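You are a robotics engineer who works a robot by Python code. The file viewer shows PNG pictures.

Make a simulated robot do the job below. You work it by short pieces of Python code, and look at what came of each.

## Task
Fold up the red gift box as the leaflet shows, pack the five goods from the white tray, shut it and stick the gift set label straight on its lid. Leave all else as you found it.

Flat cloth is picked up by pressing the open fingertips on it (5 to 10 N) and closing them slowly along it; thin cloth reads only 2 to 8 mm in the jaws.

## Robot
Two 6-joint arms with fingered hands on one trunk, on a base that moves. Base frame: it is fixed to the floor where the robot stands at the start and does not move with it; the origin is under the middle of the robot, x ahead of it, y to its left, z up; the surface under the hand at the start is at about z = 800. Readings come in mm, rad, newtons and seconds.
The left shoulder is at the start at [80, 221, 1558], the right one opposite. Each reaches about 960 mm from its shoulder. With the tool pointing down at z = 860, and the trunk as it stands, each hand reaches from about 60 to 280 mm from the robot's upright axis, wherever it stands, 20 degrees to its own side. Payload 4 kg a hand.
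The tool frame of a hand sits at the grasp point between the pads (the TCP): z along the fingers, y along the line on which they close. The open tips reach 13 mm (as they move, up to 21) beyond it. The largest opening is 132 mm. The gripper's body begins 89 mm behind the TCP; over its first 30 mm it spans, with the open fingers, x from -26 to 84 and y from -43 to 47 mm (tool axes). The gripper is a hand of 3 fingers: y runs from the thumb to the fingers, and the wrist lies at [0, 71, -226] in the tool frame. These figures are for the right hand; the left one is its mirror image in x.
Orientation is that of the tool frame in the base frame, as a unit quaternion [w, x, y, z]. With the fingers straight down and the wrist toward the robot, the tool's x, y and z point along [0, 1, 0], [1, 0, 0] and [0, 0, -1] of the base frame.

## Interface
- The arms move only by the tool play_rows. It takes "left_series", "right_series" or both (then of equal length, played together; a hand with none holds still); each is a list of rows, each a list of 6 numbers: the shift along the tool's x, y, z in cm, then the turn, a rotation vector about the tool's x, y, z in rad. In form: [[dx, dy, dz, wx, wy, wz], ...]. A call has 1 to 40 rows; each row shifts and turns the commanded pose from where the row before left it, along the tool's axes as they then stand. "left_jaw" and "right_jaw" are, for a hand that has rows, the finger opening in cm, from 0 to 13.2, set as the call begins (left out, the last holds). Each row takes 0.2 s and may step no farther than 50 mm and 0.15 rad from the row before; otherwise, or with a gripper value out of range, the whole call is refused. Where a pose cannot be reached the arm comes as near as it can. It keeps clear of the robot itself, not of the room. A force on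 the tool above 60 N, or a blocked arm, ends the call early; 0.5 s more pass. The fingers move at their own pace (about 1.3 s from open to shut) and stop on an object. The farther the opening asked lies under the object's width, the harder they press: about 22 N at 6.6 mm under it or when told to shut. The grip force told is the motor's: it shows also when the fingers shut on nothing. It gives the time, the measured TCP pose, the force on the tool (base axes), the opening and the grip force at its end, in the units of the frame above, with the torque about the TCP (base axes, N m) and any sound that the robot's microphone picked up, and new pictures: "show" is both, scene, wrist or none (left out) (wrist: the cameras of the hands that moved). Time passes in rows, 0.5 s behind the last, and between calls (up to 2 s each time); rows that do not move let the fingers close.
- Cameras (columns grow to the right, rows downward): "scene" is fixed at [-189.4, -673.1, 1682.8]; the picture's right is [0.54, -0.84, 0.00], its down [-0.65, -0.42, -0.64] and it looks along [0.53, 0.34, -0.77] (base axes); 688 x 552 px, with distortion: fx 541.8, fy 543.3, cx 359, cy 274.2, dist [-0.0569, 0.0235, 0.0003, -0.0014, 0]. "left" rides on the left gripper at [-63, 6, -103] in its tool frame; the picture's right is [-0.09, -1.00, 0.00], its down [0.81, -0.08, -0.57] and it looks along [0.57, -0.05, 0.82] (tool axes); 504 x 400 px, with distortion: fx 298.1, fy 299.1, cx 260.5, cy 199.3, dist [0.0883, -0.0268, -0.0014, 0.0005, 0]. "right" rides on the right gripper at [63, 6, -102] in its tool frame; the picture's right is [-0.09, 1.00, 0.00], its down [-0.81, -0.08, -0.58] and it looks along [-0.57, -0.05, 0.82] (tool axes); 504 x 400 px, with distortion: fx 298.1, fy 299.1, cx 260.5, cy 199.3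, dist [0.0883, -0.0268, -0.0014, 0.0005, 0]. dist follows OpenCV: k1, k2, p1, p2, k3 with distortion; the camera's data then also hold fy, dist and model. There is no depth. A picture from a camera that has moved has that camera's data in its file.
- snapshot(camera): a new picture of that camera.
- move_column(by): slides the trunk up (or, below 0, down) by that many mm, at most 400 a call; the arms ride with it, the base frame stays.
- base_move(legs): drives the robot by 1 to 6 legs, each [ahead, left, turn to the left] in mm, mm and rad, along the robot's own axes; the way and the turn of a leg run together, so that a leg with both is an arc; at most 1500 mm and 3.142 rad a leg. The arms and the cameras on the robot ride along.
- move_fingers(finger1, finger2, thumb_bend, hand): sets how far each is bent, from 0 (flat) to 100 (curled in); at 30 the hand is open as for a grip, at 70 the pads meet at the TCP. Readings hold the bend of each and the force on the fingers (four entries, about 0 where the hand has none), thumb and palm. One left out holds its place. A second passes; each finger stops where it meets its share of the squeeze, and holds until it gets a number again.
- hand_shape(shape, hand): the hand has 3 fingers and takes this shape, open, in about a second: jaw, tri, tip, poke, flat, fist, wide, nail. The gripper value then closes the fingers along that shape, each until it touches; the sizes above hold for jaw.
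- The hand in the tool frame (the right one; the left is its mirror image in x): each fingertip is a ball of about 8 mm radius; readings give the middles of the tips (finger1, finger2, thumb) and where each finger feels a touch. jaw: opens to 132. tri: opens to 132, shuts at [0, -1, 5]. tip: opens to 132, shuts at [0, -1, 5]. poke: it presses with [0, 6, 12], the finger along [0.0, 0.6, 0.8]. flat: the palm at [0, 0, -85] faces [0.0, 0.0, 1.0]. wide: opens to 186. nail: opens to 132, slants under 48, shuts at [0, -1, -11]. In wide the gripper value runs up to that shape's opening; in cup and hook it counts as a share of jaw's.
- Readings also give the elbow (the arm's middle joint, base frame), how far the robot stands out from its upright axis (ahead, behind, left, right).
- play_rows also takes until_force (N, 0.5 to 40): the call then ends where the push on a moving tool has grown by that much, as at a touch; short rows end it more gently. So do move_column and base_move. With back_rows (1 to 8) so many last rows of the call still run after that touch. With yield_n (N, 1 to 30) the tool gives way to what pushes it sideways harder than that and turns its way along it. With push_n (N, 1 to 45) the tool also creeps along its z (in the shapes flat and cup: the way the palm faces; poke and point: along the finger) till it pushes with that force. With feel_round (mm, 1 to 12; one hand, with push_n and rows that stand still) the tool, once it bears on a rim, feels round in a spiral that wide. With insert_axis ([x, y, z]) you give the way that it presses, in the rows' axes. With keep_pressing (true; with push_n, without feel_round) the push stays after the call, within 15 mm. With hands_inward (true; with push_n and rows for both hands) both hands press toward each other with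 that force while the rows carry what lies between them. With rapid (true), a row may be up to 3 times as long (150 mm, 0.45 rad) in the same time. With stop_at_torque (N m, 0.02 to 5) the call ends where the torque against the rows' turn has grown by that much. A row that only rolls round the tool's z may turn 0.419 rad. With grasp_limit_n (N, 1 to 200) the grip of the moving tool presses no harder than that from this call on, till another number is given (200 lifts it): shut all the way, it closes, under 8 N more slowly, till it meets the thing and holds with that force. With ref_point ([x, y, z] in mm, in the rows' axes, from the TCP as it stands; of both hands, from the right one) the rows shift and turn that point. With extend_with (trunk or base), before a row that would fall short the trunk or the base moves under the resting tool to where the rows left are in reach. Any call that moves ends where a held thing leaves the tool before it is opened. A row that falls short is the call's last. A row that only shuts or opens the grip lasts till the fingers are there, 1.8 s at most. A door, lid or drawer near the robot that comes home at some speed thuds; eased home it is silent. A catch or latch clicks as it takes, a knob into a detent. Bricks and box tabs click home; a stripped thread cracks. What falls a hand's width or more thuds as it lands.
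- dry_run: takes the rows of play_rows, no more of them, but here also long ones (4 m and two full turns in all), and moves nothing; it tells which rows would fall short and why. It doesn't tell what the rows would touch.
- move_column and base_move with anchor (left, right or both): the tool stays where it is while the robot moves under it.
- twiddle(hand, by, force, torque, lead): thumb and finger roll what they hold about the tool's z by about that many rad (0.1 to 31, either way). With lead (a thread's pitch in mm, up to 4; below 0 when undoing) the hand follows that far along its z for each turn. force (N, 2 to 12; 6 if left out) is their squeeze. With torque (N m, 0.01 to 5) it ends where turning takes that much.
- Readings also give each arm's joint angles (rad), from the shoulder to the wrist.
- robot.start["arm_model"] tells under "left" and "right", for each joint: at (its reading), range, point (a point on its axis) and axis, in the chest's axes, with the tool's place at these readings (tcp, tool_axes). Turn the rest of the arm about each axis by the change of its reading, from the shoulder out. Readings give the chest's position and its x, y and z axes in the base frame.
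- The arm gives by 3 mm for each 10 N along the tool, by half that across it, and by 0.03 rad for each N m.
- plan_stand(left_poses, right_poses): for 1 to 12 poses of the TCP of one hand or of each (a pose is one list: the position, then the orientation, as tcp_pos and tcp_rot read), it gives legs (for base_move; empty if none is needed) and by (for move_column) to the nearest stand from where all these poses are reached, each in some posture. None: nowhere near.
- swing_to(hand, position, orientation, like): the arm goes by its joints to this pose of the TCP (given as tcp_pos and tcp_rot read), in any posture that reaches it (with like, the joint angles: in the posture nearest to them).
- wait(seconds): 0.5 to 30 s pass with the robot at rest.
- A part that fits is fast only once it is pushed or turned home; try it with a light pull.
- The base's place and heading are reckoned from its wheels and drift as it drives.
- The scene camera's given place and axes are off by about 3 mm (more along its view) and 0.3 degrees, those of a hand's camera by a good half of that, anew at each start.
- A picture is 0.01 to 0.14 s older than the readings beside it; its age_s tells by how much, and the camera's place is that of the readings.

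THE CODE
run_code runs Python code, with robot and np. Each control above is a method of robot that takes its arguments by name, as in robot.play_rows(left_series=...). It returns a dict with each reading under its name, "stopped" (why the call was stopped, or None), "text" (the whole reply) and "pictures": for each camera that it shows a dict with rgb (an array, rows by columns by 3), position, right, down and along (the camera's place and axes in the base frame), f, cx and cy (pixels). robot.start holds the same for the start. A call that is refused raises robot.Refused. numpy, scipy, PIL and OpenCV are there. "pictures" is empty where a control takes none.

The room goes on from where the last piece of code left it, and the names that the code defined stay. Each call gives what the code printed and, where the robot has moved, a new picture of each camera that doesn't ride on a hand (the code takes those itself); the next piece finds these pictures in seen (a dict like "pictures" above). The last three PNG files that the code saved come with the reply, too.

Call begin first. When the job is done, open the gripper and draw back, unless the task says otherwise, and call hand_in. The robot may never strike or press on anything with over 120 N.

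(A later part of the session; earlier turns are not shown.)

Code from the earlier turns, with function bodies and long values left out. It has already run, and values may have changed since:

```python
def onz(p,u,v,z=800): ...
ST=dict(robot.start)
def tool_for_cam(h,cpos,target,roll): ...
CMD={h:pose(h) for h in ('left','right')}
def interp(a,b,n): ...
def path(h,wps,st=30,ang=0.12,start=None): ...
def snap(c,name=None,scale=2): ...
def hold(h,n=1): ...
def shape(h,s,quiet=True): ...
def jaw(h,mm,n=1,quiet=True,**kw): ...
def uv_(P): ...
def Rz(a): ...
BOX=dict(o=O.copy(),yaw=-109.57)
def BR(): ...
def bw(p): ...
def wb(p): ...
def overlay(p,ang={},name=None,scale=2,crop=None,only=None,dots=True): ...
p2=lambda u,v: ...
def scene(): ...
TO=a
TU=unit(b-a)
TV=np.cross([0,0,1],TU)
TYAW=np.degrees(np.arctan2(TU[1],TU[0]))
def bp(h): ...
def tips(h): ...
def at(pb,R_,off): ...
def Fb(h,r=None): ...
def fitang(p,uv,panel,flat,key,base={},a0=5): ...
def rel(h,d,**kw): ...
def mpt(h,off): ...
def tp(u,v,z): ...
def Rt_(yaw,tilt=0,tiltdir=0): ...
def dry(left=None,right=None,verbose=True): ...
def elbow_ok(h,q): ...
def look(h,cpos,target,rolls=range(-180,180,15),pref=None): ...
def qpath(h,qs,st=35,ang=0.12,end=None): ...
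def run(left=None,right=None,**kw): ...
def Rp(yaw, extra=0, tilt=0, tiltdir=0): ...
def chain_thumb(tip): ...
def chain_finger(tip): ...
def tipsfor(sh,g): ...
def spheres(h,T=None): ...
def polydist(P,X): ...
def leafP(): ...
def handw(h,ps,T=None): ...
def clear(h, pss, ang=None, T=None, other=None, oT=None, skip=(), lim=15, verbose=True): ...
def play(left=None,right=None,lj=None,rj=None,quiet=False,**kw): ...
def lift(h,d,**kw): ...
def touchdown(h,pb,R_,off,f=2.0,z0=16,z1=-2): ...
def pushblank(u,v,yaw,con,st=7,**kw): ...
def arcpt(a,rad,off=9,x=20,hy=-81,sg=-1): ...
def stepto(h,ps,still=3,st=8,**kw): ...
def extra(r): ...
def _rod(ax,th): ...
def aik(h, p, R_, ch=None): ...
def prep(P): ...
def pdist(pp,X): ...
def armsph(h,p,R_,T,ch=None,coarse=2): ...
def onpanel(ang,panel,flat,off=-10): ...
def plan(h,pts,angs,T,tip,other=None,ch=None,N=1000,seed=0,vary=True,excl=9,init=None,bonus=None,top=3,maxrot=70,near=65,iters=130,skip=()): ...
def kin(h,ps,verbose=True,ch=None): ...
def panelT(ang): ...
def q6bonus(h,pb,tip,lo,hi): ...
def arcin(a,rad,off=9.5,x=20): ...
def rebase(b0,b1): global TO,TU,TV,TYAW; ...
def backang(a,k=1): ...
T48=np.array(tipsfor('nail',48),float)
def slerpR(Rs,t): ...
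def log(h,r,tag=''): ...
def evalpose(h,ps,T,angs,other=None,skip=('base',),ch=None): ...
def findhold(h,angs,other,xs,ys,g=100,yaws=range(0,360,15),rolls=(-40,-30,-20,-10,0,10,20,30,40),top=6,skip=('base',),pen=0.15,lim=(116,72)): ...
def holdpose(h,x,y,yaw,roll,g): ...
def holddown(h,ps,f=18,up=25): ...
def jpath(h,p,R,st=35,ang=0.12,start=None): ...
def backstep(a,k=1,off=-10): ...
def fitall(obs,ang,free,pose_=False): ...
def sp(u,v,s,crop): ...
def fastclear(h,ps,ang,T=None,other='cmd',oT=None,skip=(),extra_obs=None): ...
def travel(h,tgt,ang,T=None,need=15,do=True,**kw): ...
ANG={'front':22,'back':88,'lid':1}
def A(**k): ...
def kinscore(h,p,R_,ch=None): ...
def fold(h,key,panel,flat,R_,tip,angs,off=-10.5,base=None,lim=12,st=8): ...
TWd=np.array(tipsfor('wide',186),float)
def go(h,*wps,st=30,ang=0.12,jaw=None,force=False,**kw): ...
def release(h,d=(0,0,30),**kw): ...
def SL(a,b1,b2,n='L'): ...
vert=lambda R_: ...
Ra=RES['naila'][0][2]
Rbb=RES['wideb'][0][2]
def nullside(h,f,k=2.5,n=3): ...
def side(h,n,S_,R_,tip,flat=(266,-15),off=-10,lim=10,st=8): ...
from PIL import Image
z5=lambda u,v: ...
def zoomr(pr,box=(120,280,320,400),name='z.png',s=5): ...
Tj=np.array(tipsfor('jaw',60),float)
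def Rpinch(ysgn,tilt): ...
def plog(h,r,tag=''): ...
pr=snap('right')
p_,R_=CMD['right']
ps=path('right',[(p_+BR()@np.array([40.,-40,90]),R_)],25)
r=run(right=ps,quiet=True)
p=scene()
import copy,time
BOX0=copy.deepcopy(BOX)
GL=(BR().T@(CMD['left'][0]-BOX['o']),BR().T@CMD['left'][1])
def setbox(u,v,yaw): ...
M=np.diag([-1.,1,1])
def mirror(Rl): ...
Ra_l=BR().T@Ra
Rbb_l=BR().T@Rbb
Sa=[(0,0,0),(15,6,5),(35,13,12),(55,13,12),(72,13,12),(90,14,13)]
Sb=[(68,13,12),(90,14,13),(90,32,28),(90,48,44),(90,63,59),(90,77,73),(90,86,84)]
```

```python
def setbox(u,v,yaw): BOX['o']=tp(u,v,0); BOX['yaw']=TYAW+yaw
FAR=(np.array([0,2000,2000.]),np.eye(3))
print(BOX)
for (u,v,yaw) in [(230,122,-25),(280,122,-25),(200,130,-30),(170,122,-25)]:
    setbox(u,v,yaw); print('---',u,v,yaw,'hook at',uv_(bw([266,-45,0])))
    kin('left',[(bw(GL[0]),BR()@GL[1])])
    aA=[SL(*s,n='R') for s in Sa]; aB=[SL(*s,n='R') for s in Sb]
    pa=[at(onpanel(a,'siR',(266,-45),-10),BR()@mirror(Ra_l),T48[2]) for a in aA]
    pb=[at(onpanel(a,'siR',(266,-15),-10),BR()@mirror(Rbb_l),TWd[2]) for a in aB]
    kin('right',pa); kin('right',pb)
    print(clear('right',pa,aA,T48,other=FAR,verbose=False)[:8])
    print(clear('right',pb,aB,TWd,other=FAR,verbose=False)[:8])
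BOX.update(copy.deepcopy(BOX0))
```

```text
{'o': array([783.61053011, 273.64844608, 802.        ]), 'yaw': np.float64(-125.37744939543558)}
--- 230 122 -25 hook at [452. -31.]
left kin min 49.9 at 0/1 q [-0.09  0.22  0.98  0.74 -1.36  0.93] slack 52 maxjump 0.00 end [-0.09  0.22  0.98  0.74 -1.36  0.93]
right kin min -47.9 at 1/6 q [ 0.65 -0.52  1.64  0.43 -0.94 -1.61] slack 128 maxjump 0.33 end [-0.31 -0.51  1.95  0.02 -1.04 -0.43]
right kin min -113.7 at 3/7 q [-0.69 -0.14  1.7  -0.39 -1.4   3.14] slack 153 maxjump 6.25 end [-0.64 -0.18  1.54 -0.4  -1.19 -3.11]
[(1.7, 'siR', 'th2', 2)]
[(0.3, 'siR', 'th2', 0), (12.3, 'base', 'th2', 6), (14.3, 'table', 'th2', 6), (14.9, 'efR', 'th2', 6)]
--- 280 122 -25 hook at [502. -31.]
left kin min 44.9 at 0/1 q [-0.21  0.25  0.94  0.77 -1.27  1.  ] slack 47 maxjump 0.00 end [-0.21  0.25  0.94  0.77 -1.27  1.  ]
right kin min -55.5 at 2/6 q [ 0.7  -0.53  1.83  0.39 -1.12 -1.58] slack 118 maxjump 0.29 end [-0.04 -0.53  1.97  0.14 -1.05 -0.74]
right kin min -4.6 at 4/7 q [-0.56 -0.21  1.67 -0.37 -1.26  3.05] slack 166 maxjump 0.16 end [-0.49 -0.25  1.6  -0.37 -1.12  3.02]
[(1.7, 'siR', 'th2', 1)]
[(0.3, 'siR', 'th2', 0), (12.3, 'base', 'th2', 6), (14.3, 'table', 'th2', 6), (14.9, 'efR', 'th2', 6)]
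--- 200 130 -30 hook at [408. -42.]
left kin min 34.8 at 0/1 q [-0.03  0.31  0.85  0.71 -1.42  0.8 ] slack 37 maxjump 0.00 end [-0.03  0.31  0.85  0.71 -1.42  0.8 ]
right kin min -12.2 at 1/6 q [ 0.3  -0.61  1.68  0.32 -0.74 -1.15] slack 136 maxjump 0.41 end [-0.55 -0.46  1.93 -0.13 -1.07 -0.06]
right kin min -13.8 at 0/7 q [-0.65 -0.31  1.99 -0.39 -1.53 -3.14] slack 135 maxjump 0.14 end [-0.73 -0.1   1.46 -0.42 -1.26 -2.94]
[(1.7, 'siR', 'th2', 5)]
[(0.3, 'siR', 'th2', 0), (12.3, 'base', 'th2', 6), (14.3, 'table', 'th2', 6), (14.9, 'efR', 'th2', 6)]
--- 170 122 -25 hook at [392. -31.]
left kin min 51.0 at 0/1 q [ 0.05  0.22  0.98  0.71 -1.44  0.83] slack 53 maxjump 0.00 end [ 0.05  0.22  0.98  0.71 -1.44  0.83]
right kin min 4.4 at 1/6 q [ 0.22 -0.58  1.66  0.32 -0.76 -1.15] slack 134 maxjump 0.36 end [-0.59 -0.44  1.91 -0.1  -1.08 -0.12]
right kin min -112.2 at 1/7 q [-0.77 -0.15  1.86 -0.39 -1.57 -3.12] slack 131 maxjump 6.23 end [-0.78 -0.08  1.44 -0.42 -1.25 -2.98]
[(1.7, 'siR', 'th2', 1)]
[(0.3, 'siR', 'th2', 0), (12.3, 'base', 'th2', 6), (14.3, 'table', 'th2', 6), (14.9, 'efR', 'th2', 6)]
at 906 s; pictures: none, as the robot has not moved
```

```python
setbox(200,124,-25)
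t0=time.time()
aA=[SL(*s,n='R') for s in Sa]; aB=[SL(*s,n='R') for s in Sb]
ptsA=[onpanel(a,'siR',(264,-45),-10) for a in aA]; ptsB=[onpanel(a,'siR',(266,-10),-10) for a in aB]
print('A'); RA_=plan('right',ptsA,aA,T48,T48[2],N=800,top=3,maxrot=40); print(time.time()-t0)
print('B'); RB_=plan('right',ptsB,aB,TWd,TWd[2],N=800,top=3,vary=False); print(time.time()-t0)
BOX.update(copy.deepcopy(BOX0))
```

```text
A
score 27.8 {'kin': 43.1, 'table': 45.0, 'leaf': 391.9, 'box': 25.3} z [-0.15  0.92 -0.35] [-0.17  0.93 -0.33] y [-0.33  0.29  0.9 ] [-0.34  0.26  0.9 ] thumb [-0.32  0.9   0.3 ] [-0.35  0.88  0.32]
score 27.6 {'kin': 38.4, 'table': 32.6, 'leaf': 383.8, 'box': 35.9} z [-0.97 -0.18 -0.15] [-0.94 -0.34 -0.08] y [-0.11 -0.17  0.98] [-0.04 -0.13  0.99] thumb [-0.82 -0.25  0.51] [-0.75 -0.35  0.57]
score 27.4 {'kin': 26.4, 'table': 39.5, 'leaf': 394.2, 'box': 25.4} z [-0.53  0.69 -0.5 ] [-0.48  0.75 -0.45] y [-0.57  0.15  0.81] [-0.59  0.1   0.8 ] thumb [-0.77  0.62  0.13] [-0.75  0.65  0.16]
10.48859453201294
B
score 21.0 {'kin': 24.3, 'table': 75.9, 'leaf': 397.4, 'box': 18.6} z [-0.46  0.06 -0.89] [-0.46  0.06 -0.89] y [-0.84 -0.35  0.41] [-0.84 -0.35  0.41] thumb [ 0.05  0.23 -0.97] [ 0.05  0.23 -0.97]
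score 20.0 {'kin': 34.4, 'table': 69.3, 'leaf': 401.3, 'box': 17.3} z [-0.3   0.8  -0.53] [-0.3   0.8  -0.53] y [-0.62  0.26  0.74] [-0.62  0.26  0.74] thumb [ 0.07  0.54 -0.84] [ 0.07  0.54 -0.84]
score 17.8 {'kin': 36.9, 'table': 76.5, 'leaf': 348.3, 'box': 15.1} z [ 0.52  0.51 -0.68] [ 0.52  0.51 -0.68] y [0.63 0.3  0.71] [0.63 0.3  0.71] thumb [ 0.11  0.28 -0.95] [ 0.11  0.28 -0.95]
20.4163920879364
at 906 s; pictures: none, as the robot has not moved
```

```python
setbox(200,124,-25)
RAl=BR().T@RA_[0][0]; RBl=BR().T@RB_[1][0]; RBl0=BR().T@RB_[0][0]
def union(h,pss,T):
    X=[armsph(h,*ps,T,coarse=3) for ps in pss]; return np.concatenate([x[0] for x in X]),np.concatenate([x[1] for x in X])
pa=[at(q,BR()@RAl,T48[2]) for q in ptsA]; pb=[at(q,BR()@RBl,TWd[2]) for q in ptsB]
kin('right',pa); kin('right',pb)
oa=union('right',pa[::2]+[pa[-1]],T48); ob=union('right',pb[::2],TWd)
oth=(np.r_[oa[0],ob[0]],np.r_[oa[1],ob[1]])
H=findhold('left',[aB[0],aB[3]],oth,(-70,-50,-30),(-15,0),g=50,yaws=range(90,300,15),rolls=(-30,-20,-10,0,10,20,30),lim=(104,70))
BOX.update(copy.deepcopy(BOX0))
```

```text
right kin min 43.1 at 0/6 q [-0.77 -0.44  1.34 -0.71 -0.93  1.32] slack 111 maxjump 0.22 end [-0.98 -0.26  1.72 -0.56 -1.49  1.14]
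right kin min 34.4 at 1/7 q [-0.77 -0.13  1.81 -0.5  -1.66  0.45] slack 118 maxjump 0.14 end [-0.78 -0.05  1.37 -0.51 -1.35  0.63]
6.0 (-70, -15, 270, 10, {'kin': 28, 'box': 9, 'table': 27, 'leaf': 428, 'other': 8})
4.5 (-50, -15, 270, 20, {'kin': 39, 'box': 7, 'table': 27, 'leaf': 419, 'other': 14})
4.4 (-70, -15, 255, 10, {'kin': 64, 'box': 8, 'table': 27, 'leaf': 420, 'other': 6})
3.7 (-50, -15, 270, 30, {'kin': 45, 'box': 8, 'table': 26, 'leaf': 421, 'other': 34})
3.7 (-50, 0, 270, 30, {'kin': 36, 'box': 8, 'table': 26, 'leaf': 410, 'other': 28})
3.6 (-50, 0, 270, 20, {'kin': 39, 'box': 7, 'table': 27, 'leaf': 407, 'other': 7})
at 906 s; pictures: none, as the robot has not moved
```

```python
Tj10=np.array(tipsfor('jaw',10),float)
def boxpath(u1,v1,y1,n):
    u0,v0=((BOX['o']-TO)@TU,(BOX['o']-TO)@TV); y0=BOX['yaw']-TYAW
    return [(u0+(u1-u0)*t,v0+(v1-v0)*t,y0+(y1-y0)*t) for t in (1-np.cos(np.pi*np.arange(1,n+1)/n))/2]
def drag(h,u1,v1,y1,n=20,oT=None,do=True,dz=0.0):
    o='left' if h=='right' else 'right'
    G=(BR().T@(CMD[h][0]-BOX['o'])+[0,0,dz],BR().T@CMD[h][1]); B0=copy.deepcopy(BOX); ps=[]; cl=[]
    for b in boxpath(u1,v1,y1,n):
        setbox(*b); ps.append((bw(G[0]),BR()@G[1]))
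        cl.append(fastclear(o,[CMD[o]],ANG,oT,other=armsph(h,*ps[-1],Tj10))[0])
    print('other hand clear',np.min(cl,0).round()); kin(h,ps)
    if not do or np.min(cl)<10: BOX.update(B0); print('not moved'); return None
    try: r=run(**{h:ps},quiet=True)
    except Exception: BOX.update(B0); raise
    plog(h,r); return r
p_,R_=CMD['right']
ps=path('right',[(p_+60*TU-30*TV+[0,0,30],R_)],25); kin('right',ps); r=run(right=ps,quiet=True)
r=drag('left',200,124,-25,oT=TWd)
p=scene(); overlay(p,ANG,'s.png',4,(190,0,430,240))
```

```text
right kin min 10.3 at 2/3 q [-0.41 -0.11  1.98  0.02 -1.9  -2.68] slack 224 maxjump 0.08 end [-0.41 -0.11  1.98  0.02 -1.9  -2.68]
other hand clear [173. 454.  90. 194. 999.]
left kin min 49.7 at 19/20 q [-0.02  0.22  0.97  0.73 -1.4   0.88] slack 52 maxjump 0.03 end [-0.02  0.22  0.97  0.73 -1.4   0.88]
 F [0.6 0.7 0.2] ff [8.8, 8.3, 17.4] gap 10.9 touch [[-12.2, 2.8, 3.0], [11.1, 1.4, 2.4], [0.7, -6.9, 2.8]] tcp [-126.7   -2.7   17.9] oF [-0.2 -0.7 -0.1] []
at 913 s; pictures: scene, s.png
```

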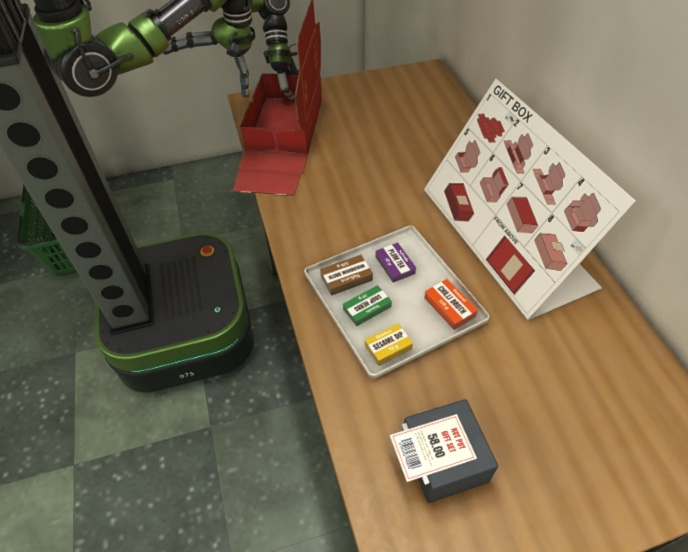

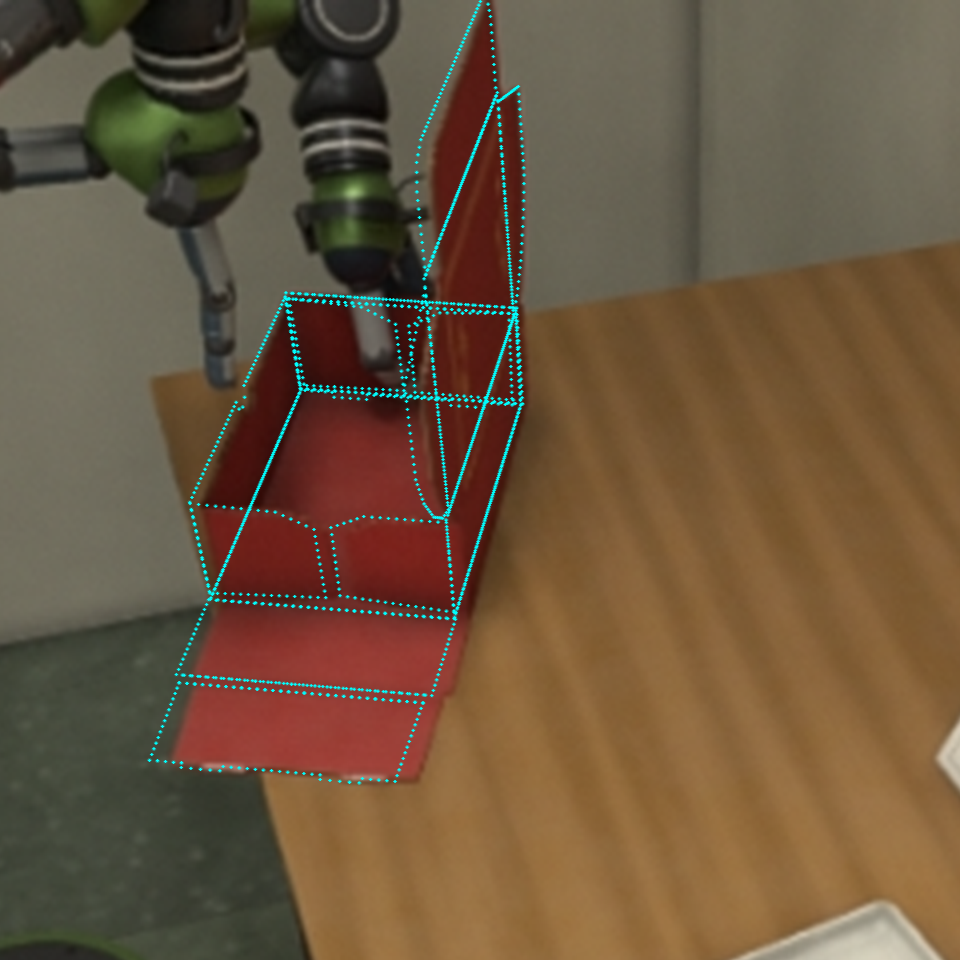

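```python
p_,R_=CMD['left']
r=run(left=interp(CMD['left'],(p_,Rz(-2.5)@R_),6)+[(p_,Rz(-2.5)@R_)]*3,quiet=True); plog('left',r)
r=play(left=hold('left',5),lj=50,quiet=True); plog('left',r)
p=scene(); overlay(p,ANG,'s.png',4,(190,0,430,240)); 
Image.fromarray(p['rgb'][0:240,190:430]).resize((960,960),Image.BICUBIC).save('s0.png')
```

```text
F [-0.1  0.4 -0. ] ff [9.6, 7.9, 17.3] gap 10.9 touch [[-11.8, 3.0, 3.3], [10.1, 1.9, 2.8], [0.2, -6.8, 2.9]] tcp [-126.4   -2.8   17.6] oF [-0.   0.1 -0.1] [] 
 F [-0.   0.2 -0.2] ff [0.0, 0.0, 0.1] gap 49.5 touch [[-11.8, 3.0, 3.3], [10.1, 1.9, 2.8], [0.2, -6.8, 2.9]] tcp [-126.2   -2.8   17.8] oF [ 0.   0.1 -0.1] [('heard', 'click, click'), 'heard: click, click']
at 917 s; pictures: scene, s.png, s0.png
```

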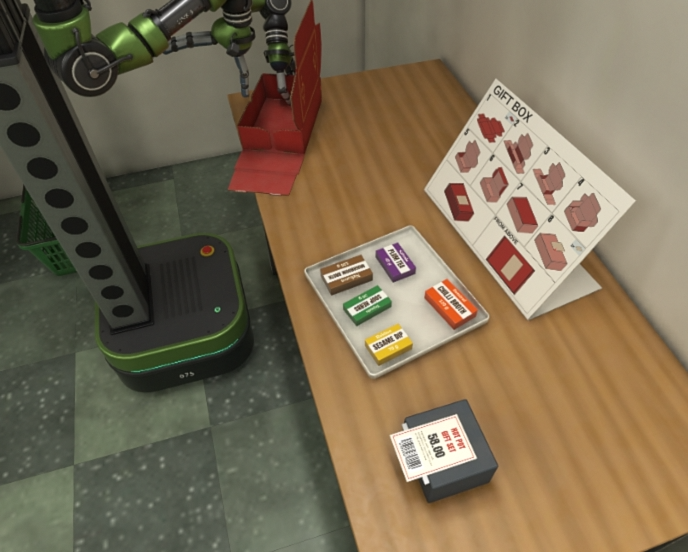

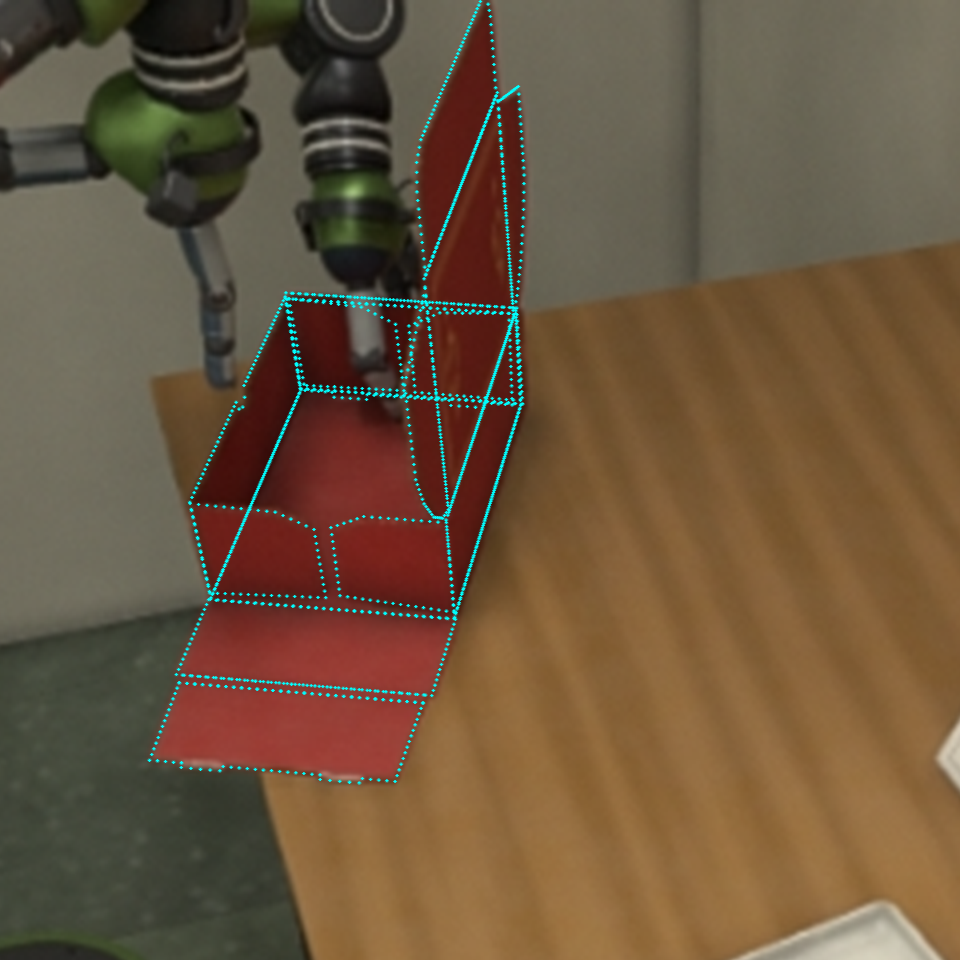

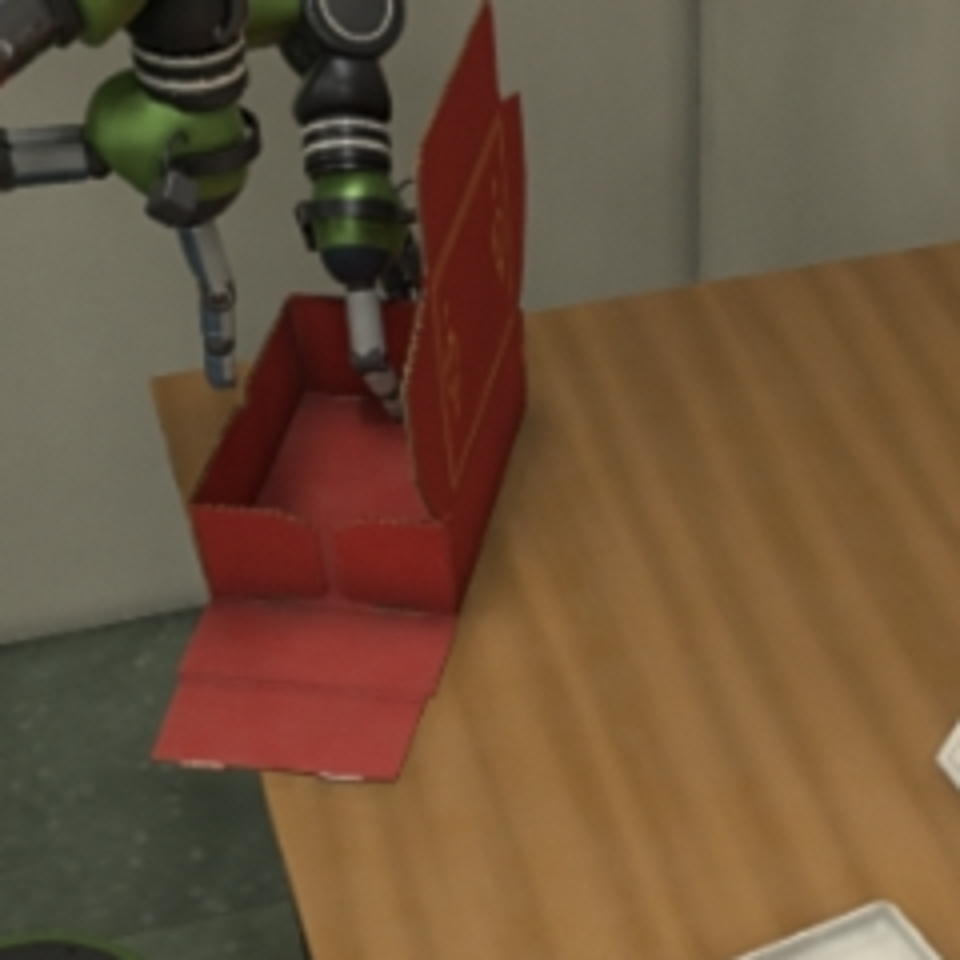

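```python
Rq=CMD['left'][1]
r=go('left',(bw([-119,-25,125]),Rq),st=15,quiet=True); plog('left',r)
pl=snap('left','l0.png'); overlay(pl,ANG,'l.png',2)
r=go('left',(bw([-60,-15,125]),Rq),st=20,quiet=True); plog('left',r)
pl2=snap('left','l1.png')
```

```text
F [ 0.1  0.4 -0.2] ff [0.0, 0.0, 0.0] gap 49.5 touch [[-11.8, 3.0, 3.3], [10.1, 1.9, 2.8], [0.2, -6.8, 2.9]] tcp [-119.2  -25.6  123.2] oF [-0.  -1.2 -0.3] [] 
 F [ 0.7  1.2 -0.2] ff [0.0, 0.1, 0.0] gap 49.5 touch [[-11.8, 3.0, 3.3], [10.1, 1.9, 2.8], [0.2, -6.8, 2.9]] tcp [-60.5 -15.5 123. ] oF [ 1.  -0.5 -0.4] []
at 920 s; pictures: scene, l0.png, l.png, l1.png
```

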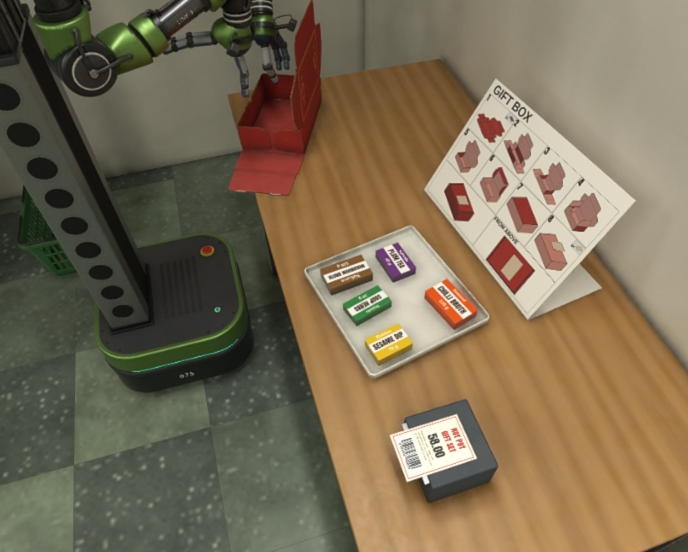

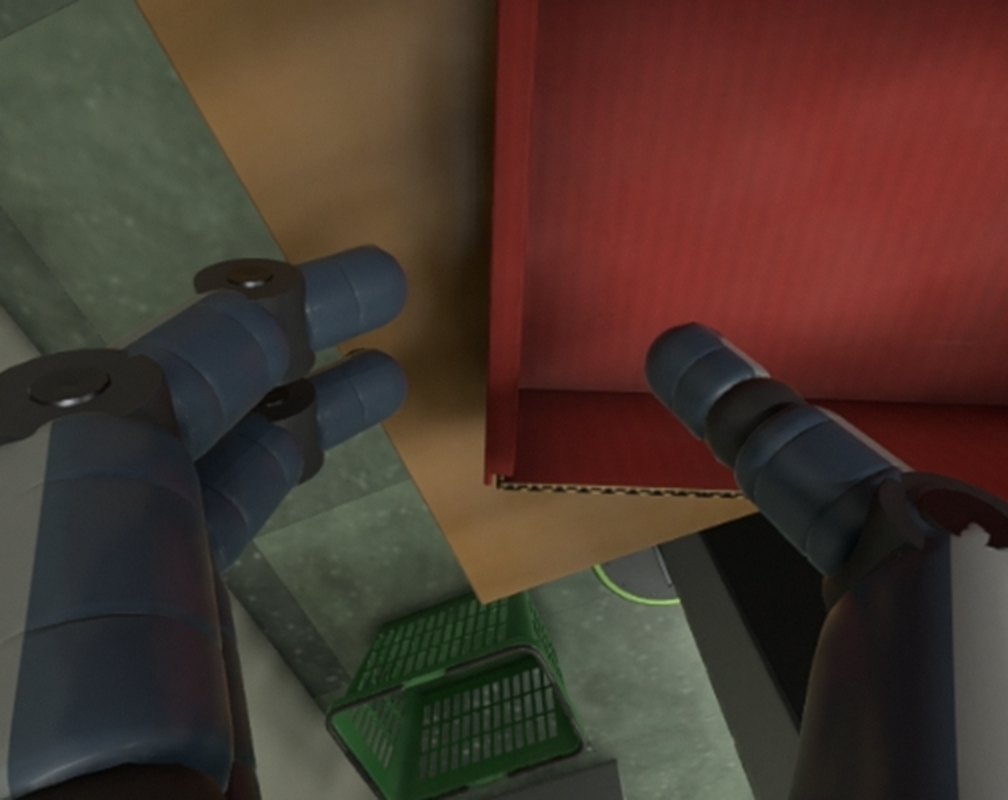

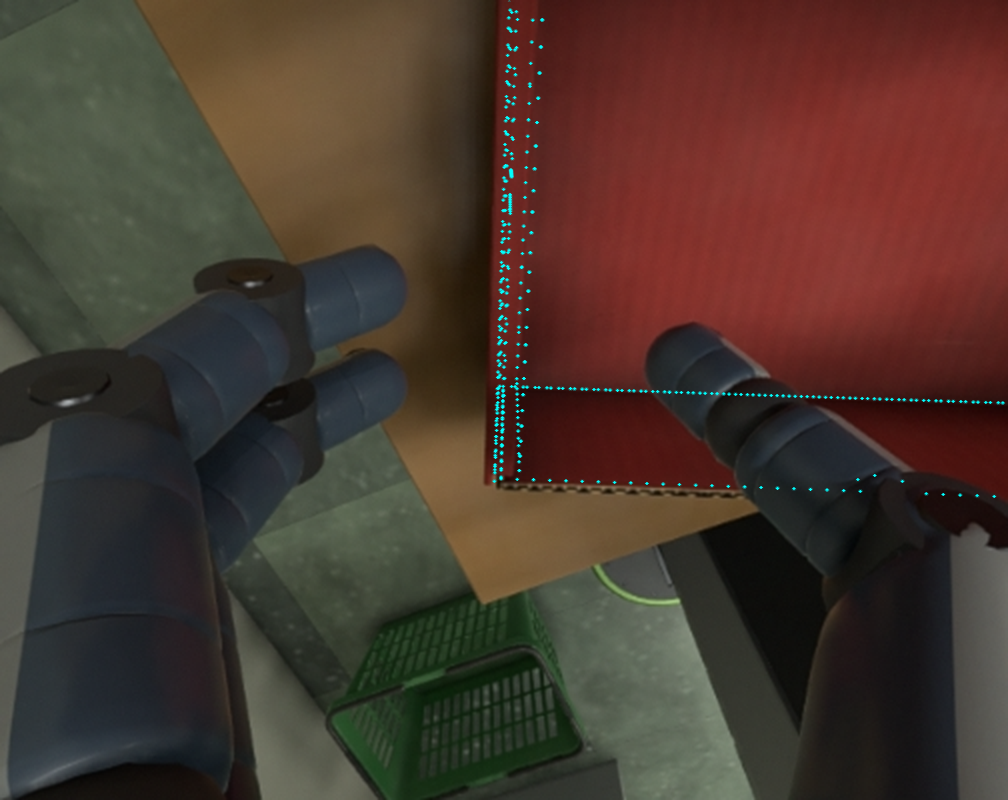

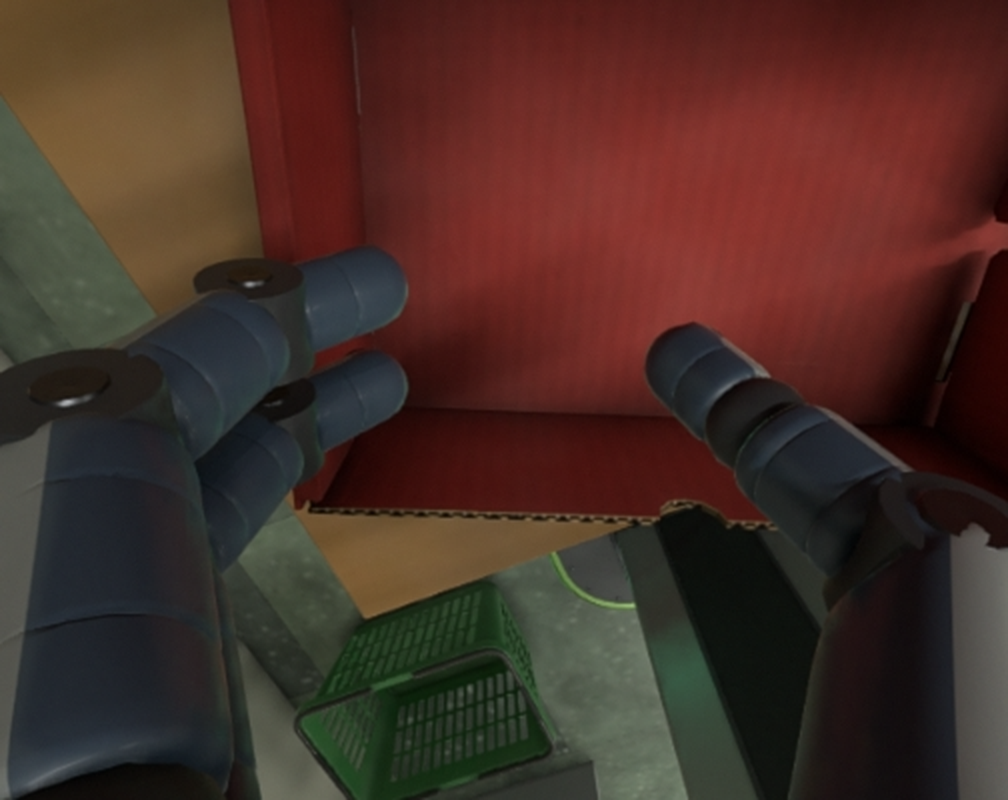

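```python
def lookbox(h,cps,target,T,oT=None,ang=None,top=5,rolls=range(-180,180,10),wq=3):
    ang=ANG if ang is None else ang; out=[]; q0=aik(h,*CMD[h])[0][0]
    for cp in cps:
        for roll in rolls:
            ps=tool_for_cam(h,bw(cp),bw(target),np.radians(roll)); k=kin(h,[ps],False)
            if k<5: continue
            d=fastclear(h,[ps],ang,T,oT=oT)[0].min(); q=aik(h,*ps)[0][0]
            out.append((min(d,20)+0.1*min(k,30)-wq*abs(q-q0).max(),d,k,cp,roll,ps))
    out.sort(key=lambda a:-a[0])
    for o in out[:top]: print(np.round(o[:3],1),o[3],o[4],wb(o[5][0]).round(),(BR().T@o[5][1])[:,2].round(2),(BR().T@o[5][1])[:,1].round(2))
    return [o[5] for o in out[:top]]
Tj50=np.array(tipsfor('jaw',50),float)
L=lookbox('left',[(-30,-20,125),(-30,-40,125),(-20,-30,110),(-40,-30,135),(-10,-30,120)],(-117,0,0),Tj50,oT=TWd)
# right slot from last picture
for uv in [p2(963,303),p2(972,303),p2(936,380),p2(946,380),p2(355,28),p2(360,113)]: print(wb(onz(pl2,*uv,802)).round(1))
zoomr(pl2,(140,0,240,80),'z1.png',10); zoomr(pl2,(424,130,504,220),'z2.png',10)
```

```text
[ 0.8  1.6 29.8] (-10, -30, 120) 160 [-82.  -6.  28.] [-0.1   0.23 -0.97] [0.1  0.97 0.22]
[ 0.1  1.4 30.9] (-40, -30, 135) 150 [-91.  -5.  30.] [ 0.1   0.27 -0.96] [0.01 0.96 0.27]
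[-0.4  1.2 30.7] (-30, -40, 125) 160 [-89.  -8.  26.] [ 0.02  0.21 -0.98] [0.24 0.95 0.21]
[-0.4 -0.1 45. ] (-10, -30, 120) 140 [-83.  -3.  29.] [-0.12  0.42 -0.9 ] [-0.16  0.89  0.44]
[-0.5 -0.5 56. ] (-10, -30, 120) 130 [-83.  -2.  30.] [-0.16  0.5  -0.85] [-0.28  0.8   0.53]
[118.3 -28.6   0. ]
[121.7 -28.5   0. ]
[118.6 -61.2   0. ]
[122.6 -61.    0. ]
[-115.5   54.5    0. ]
[-115.8   30.     0. ]
at 920 s; pictures: z1.png, z2.png
```

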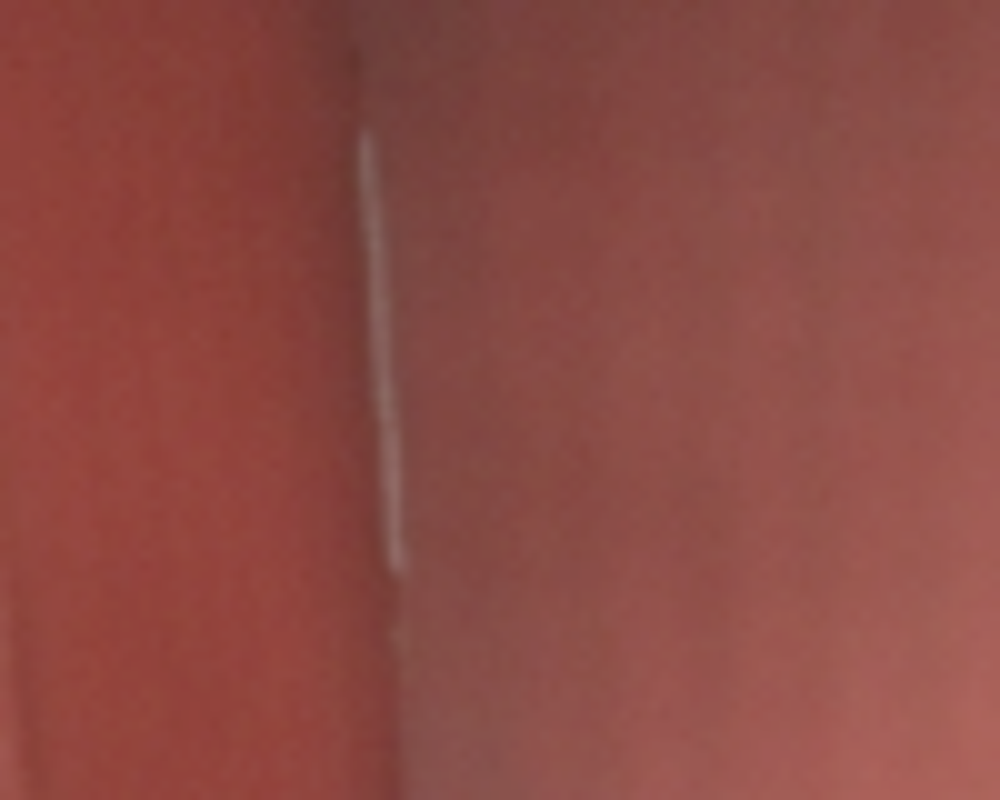

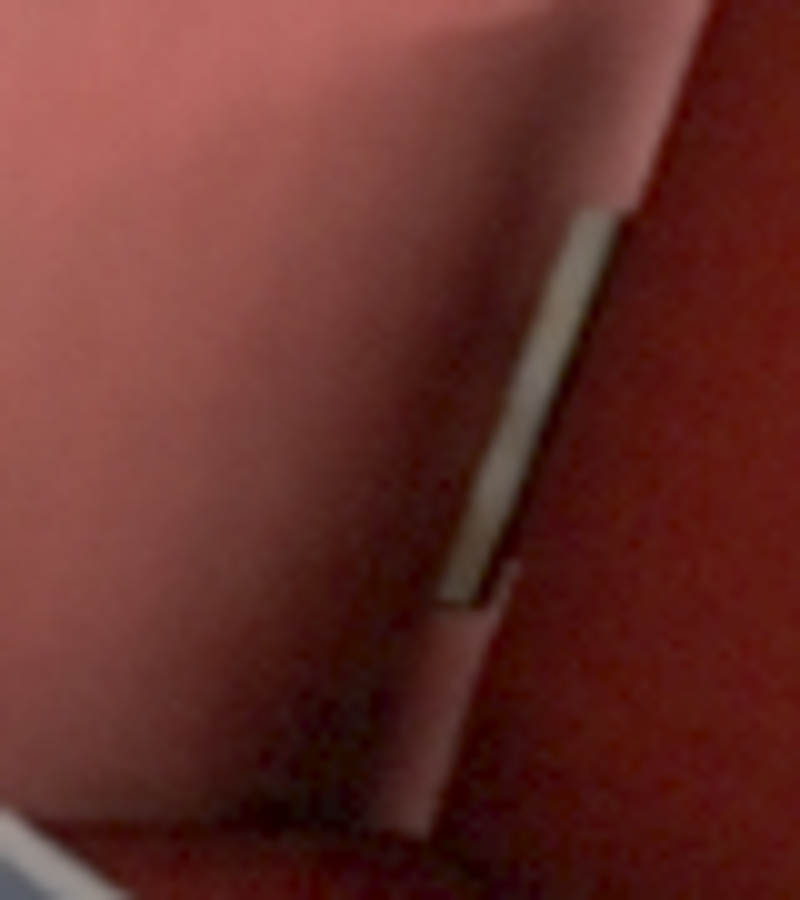

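```python
for uv,z in [(p2(664,516),876),(p2(728,523),876),(p2(311,510),876)]: print(wb(onz(pl2,*uv,z)).round(1))
Tj20=np.array(tipsfor('jaw',20),float)
L=lookbox('left',[(x,y,z) for x in (-30,0,30) for y in (-60,-35) for z in (105,125)],(-117,-10,0),Tj20,oT=TWd,wq=1)
```

```text
[ -9.2 -83.7  74. ]
[ 11.8 -85.4  74. ]
[-122.  -85.   74.]
[ 5.4  3.9 28.4] (-30, -35, 125) 160 [-91. -13.  25.] [ 0.01  0.2  -0.98] [0.09 0.98 0.2 ]
[ 4.1  2.3 32.2] (0, -35, 105) 160 [-82. -13.  21.] [-0.21  0.25 -0.95] [0.07 0.97 0.24]
[ 3.8  2.1 33.6] (-30, -35, 125) 150 [-91. -12.  25.] [ 0.01  0.3  -0.95] [-0.06  0.95  0.3 ]
[ 3.6  2.4 22.6] (30, -35, 105) 170 [-61. -17.  31.] [-0.32  0.16 -0.93] [0.15 0.98 0.11]
[ 3.1  2.6 16.4] (30, -35, 125) 170 [-55. -18.  43.] [-0.24  0.14 -0.96] [0.15 0.98 0.11]
at 920 s; pictures: none, as the robot has not moved
```

```python
clear('left',L[0],ANG,Tj20,oT=TWd); clear('left',L[3],ANG,Tj20,oT=TWd)
L=lookbox('left',[(x,y,z) for x in (0,30,60) for y in (-90,-60) for z in (135,160)],(-117,-10,0),Tj20,oT=TWd,wq=1)
```

```text
left clear [(3.4, 'front', 'thk', 0), (3.9, 'front', 'th1', 0), (5.6, 'front', 'th2', 0), (6.9, 'siL', 'f1', 0), (6.9, 'spL', 'f1', 0), (7.1, 'siL', 'f3', 0), (7.7, 'siL', 'f2', 0), (8.2, 'spL', 'f2', 0), (8.5, 'base', 'th2', 0), (10.5, 'siL', 'thk', 0), (10.5, 'table', 'th2', 0), (11.0, 'siL', 'th1', 0), (11.2, 'spL', 'th1', 0), (12.1, 'tuck', 'wrist', 0)]
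left clear [(1.9, 'front', 'thk', 0), (2.4, 'front', 'th1', 0), (4.1, 'front', 'th2', 0), (5.0, 'tuck', 'wrist', 0), (7.3, 'lid', 'wrist', 0)]
[10.2 10.9  6.3] (30, -60, 160) 170 [-43. -32.  69.] [-0.12  0.15 -0.98] [0.29 0.95 0.11]
[ 8.2  8.8 10. ] (0, -60, 160) 170 [-62. -31.  62.] [-0.02  0.12 -0.99] [0.35 0.93 0.11]
[7.5 8.4 9.8] (0, -90, 160) -170 [-60. -49.  66.] [-0.15 -0.01 -0.99] [ 0.73  0.67 -0.12]
[ 7.1  7.1 12.4] (30, -60, 160) 160 [-43. -31.  70.] [-0.11  0.25 -0.96] [0.16 0.96 0.23]
[ 6.3  6.5 16.7] (0, -90, 135) -160 [-68. -45.  47.] [-0.29 -0.04 -0.96] [ 0.78  0.57 -0.26]
at 920 s; pictures: none, as the robot has not moved
```

```python
BOX['o']=bw([0.8,-1.5,0])
hp=holdpose('left',-55,-8,270,25,50)
clear('left',hp,ANG,Tj50,oT=TWd,skip=('base',)); kin('left',[hp])
pre=(hp[0]+[0,0,95],hp[1]); clear('left',pre,ANG,Tj50,oT=TWd)
print(aik('left',*CMD['left'])[0].round(2))
try:
    ps=travel('left',pre,ANG,Tj50,do=False); print(fastclear('left',ps,ANG,Tj50,oT=TWd).min(0))
except Exception as e: print(e)
```

```text
left clear [(2.2, 'table', 'th2', 0), (2.4, 'table', 'f3', 0), (11.2, 'siL', 'f1', 0), (11.2, 'spL', 'f1', 0), (14.2, 'soL', 'cam', 0), (14.2, 'spL', 'cam', 0), (14.4, 'siL', 'palm', 0), (14.4, 'spL', 'palm', 0)]
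left kin min 47.7 at 0/1 q [-0.12  0.16  1.01  0.77 -0.81  2.52] slack 56 maxjump 0.00 end [-0.12  0.16  1.01  0.77 -0.81  2.52]
left clear []
[[-0.16  0.04  1.54  0.73 -1.62  1.2 ]]
left jpath n 16 q [-0.16  0.04  1.54  0.73 -1.62  1.2 ] -> [-0.12  0.06  1.43  0.62 -1.06  2.78] zmin 909
left travel bump [0, 0, 0] minclear 19 rows 16
[ 95.0965778  435.21586129  19.10659159 112.42430145 999.        ]
at 920 s; pictures: none, as the robot has not moved
```

```python
r=run(left=ps,quiet=True)
pl=snap('left','l1.png'); overlay(pl,ANG,'l.png',2)
holddown('left',hp,20)
pl=snap('left','l0.png'); overlay(pl,ANG,'l2.png',2)
```

```text
left holds [ 0.86 -4.48 20.6 ] [4.8, 0.0, 0.0, 0.1, 15.9, 0.1] [[-62.9, -37.2, 11.7], [-40.7, -38.9, 22.6], [-49.2, 27.2, 12.4]] None
at 929 s; pictures: scene, l.png, l0.png, l2.png
```

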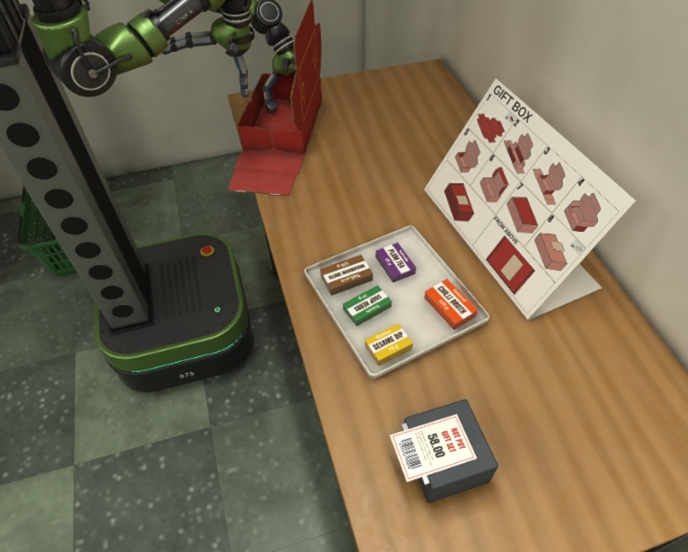

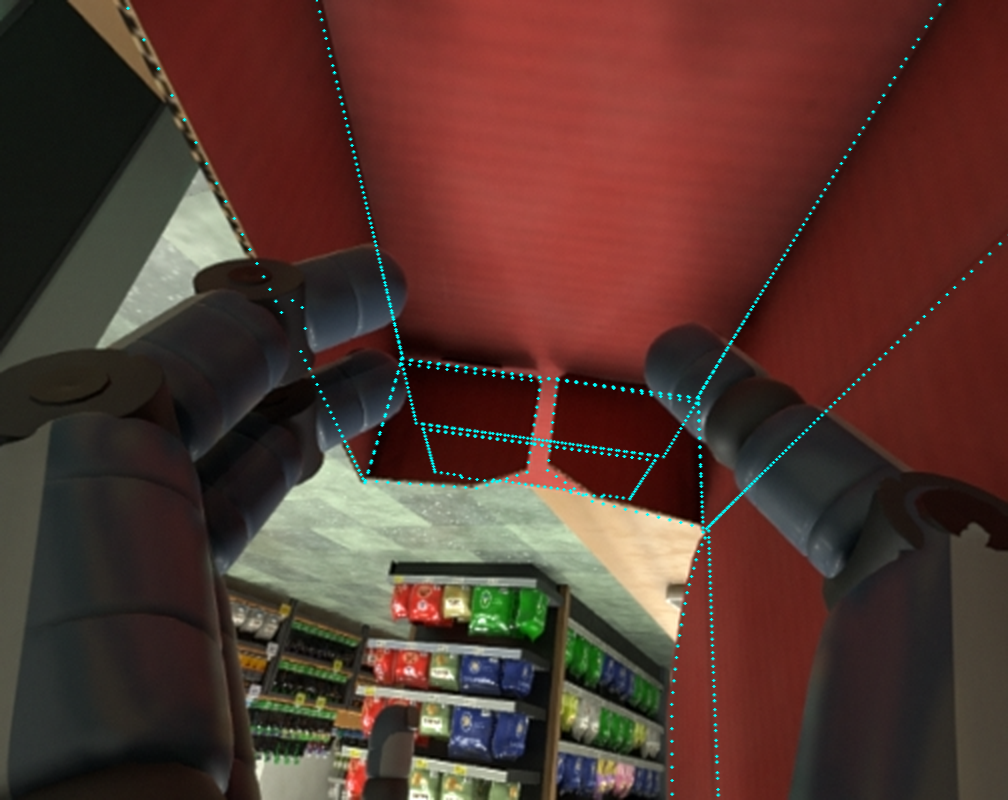

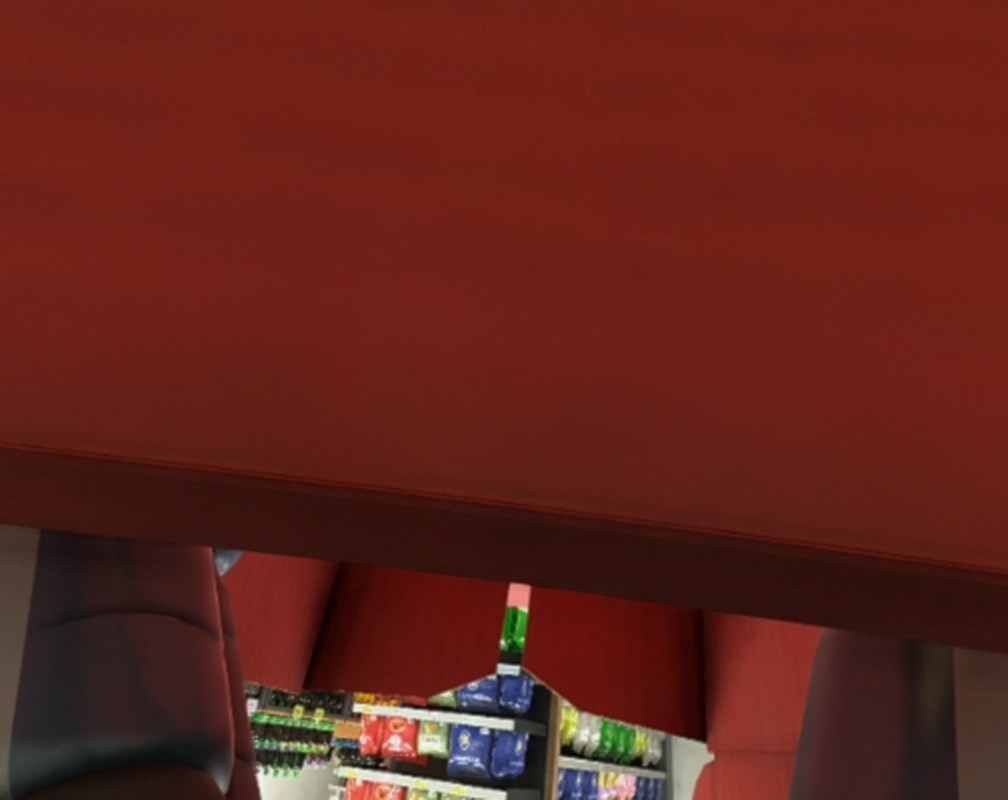

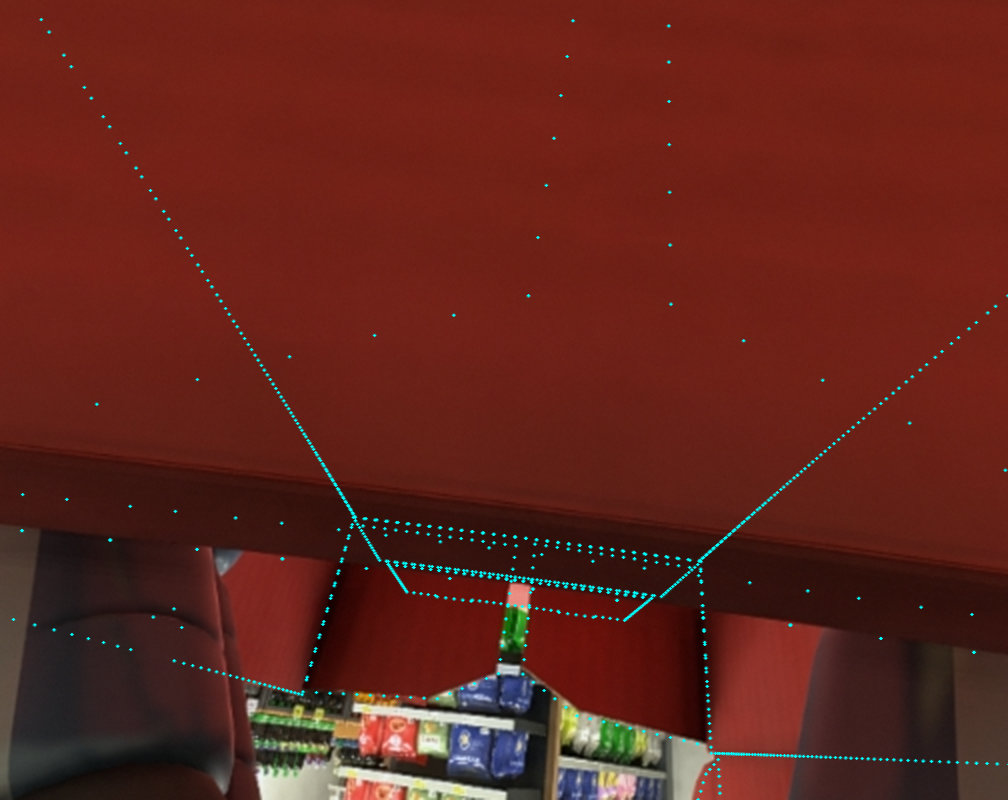

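```python
shape('right','nail'); jaw('right',48); print(ST['right_fingertips'])
RA=BR()@RAl
pre=at(np.array([264,-115,-16.]),RA,T48[2]); under=at(np.array([264,-45,-16.]),RA,T48[2])
print(uv_(bw([264,-45,0])))
clear('right',interp(pre,under,5),ANG,T48,oT=Tj50,lim=20); kin('right',interp(pre,under,5))
print(aik('right',*CMD['right'])[0].round(2))
try:
    ps=travel('right',pre,ANG,T48,do=False); print(fastclear('right',ps,ANG,T48,oT=Tj50).min(0)); kin('right',ps)
except Exception as e: print(e)
```

```text
[[11.4, 32.0, -10.8], [-12.2, 31.7, -10.7], [0.3, -32.7, -11.4]]
[420. -30.]
right clear [(7.7, 'siR', 'th2', 2)]
right kin min 37.5 at 1/5 q [-1.14 -0.44  1.31 -0.63 -1.08  1.6 ] slack 105 maxjump 0.12 end [-0.78 -0.43  1.3  -0.71 -0.92  1.34]
[[-0.41 -0.1   1.97  0.02 -1.9  -2.68]]
right jpath n 40 q [-0.41 -0.1   1.97  0.02 -1.9  -2.68] -> [-1.38 -0.43  1.31 -0.54 -1.19  1.77] zmin 811
right travel bump [0, 0, 0] minclear 37 rows 40
[ 72.47839069 440.80285233  37.05608401 193.20040932 999.        ]
right kin min 11.9 at 0/40 q [-0.4  -0.12  1.98 -0.   -1.89 -2.61] slack 106 maxjump 0.15 end [-1.38 -0.43  1.31 -0.54 -1.19  1.77]
at 933 s; pictures: scene
```

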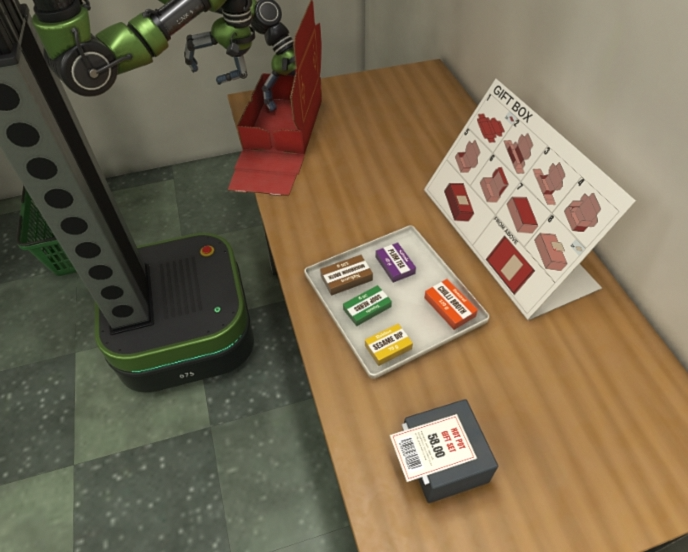

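```python
r=run(right=ps,quiet=True); log('right',r)
r=go('right',under,st=12,until_force=3,quiet=True); log('right',r)
pr=snap('right','r0.png'); overlay(pr,ANG,'r.png',2)
p=scene(); overlay(p,ANG,'s.png',4,(190,0,430,240))
```

```text
tip [ 262.4 -113.4  -16.3] F [-0.94  0.14 -0.4 ] ff [0.1, 0.0, 0.1, 0.1] oF [-0.08 -4.78 20.4 ] [] 
 tip [263.4 -42.7 -14.8] F [-0.28 -0.98  0.2 ] ff [0.1, 0.1, 0.0, 0.0] oF [ 0.59 -4.34 19.9 ] []
at 945 s; pictures: scene, r0.png, r.png, s.png
```

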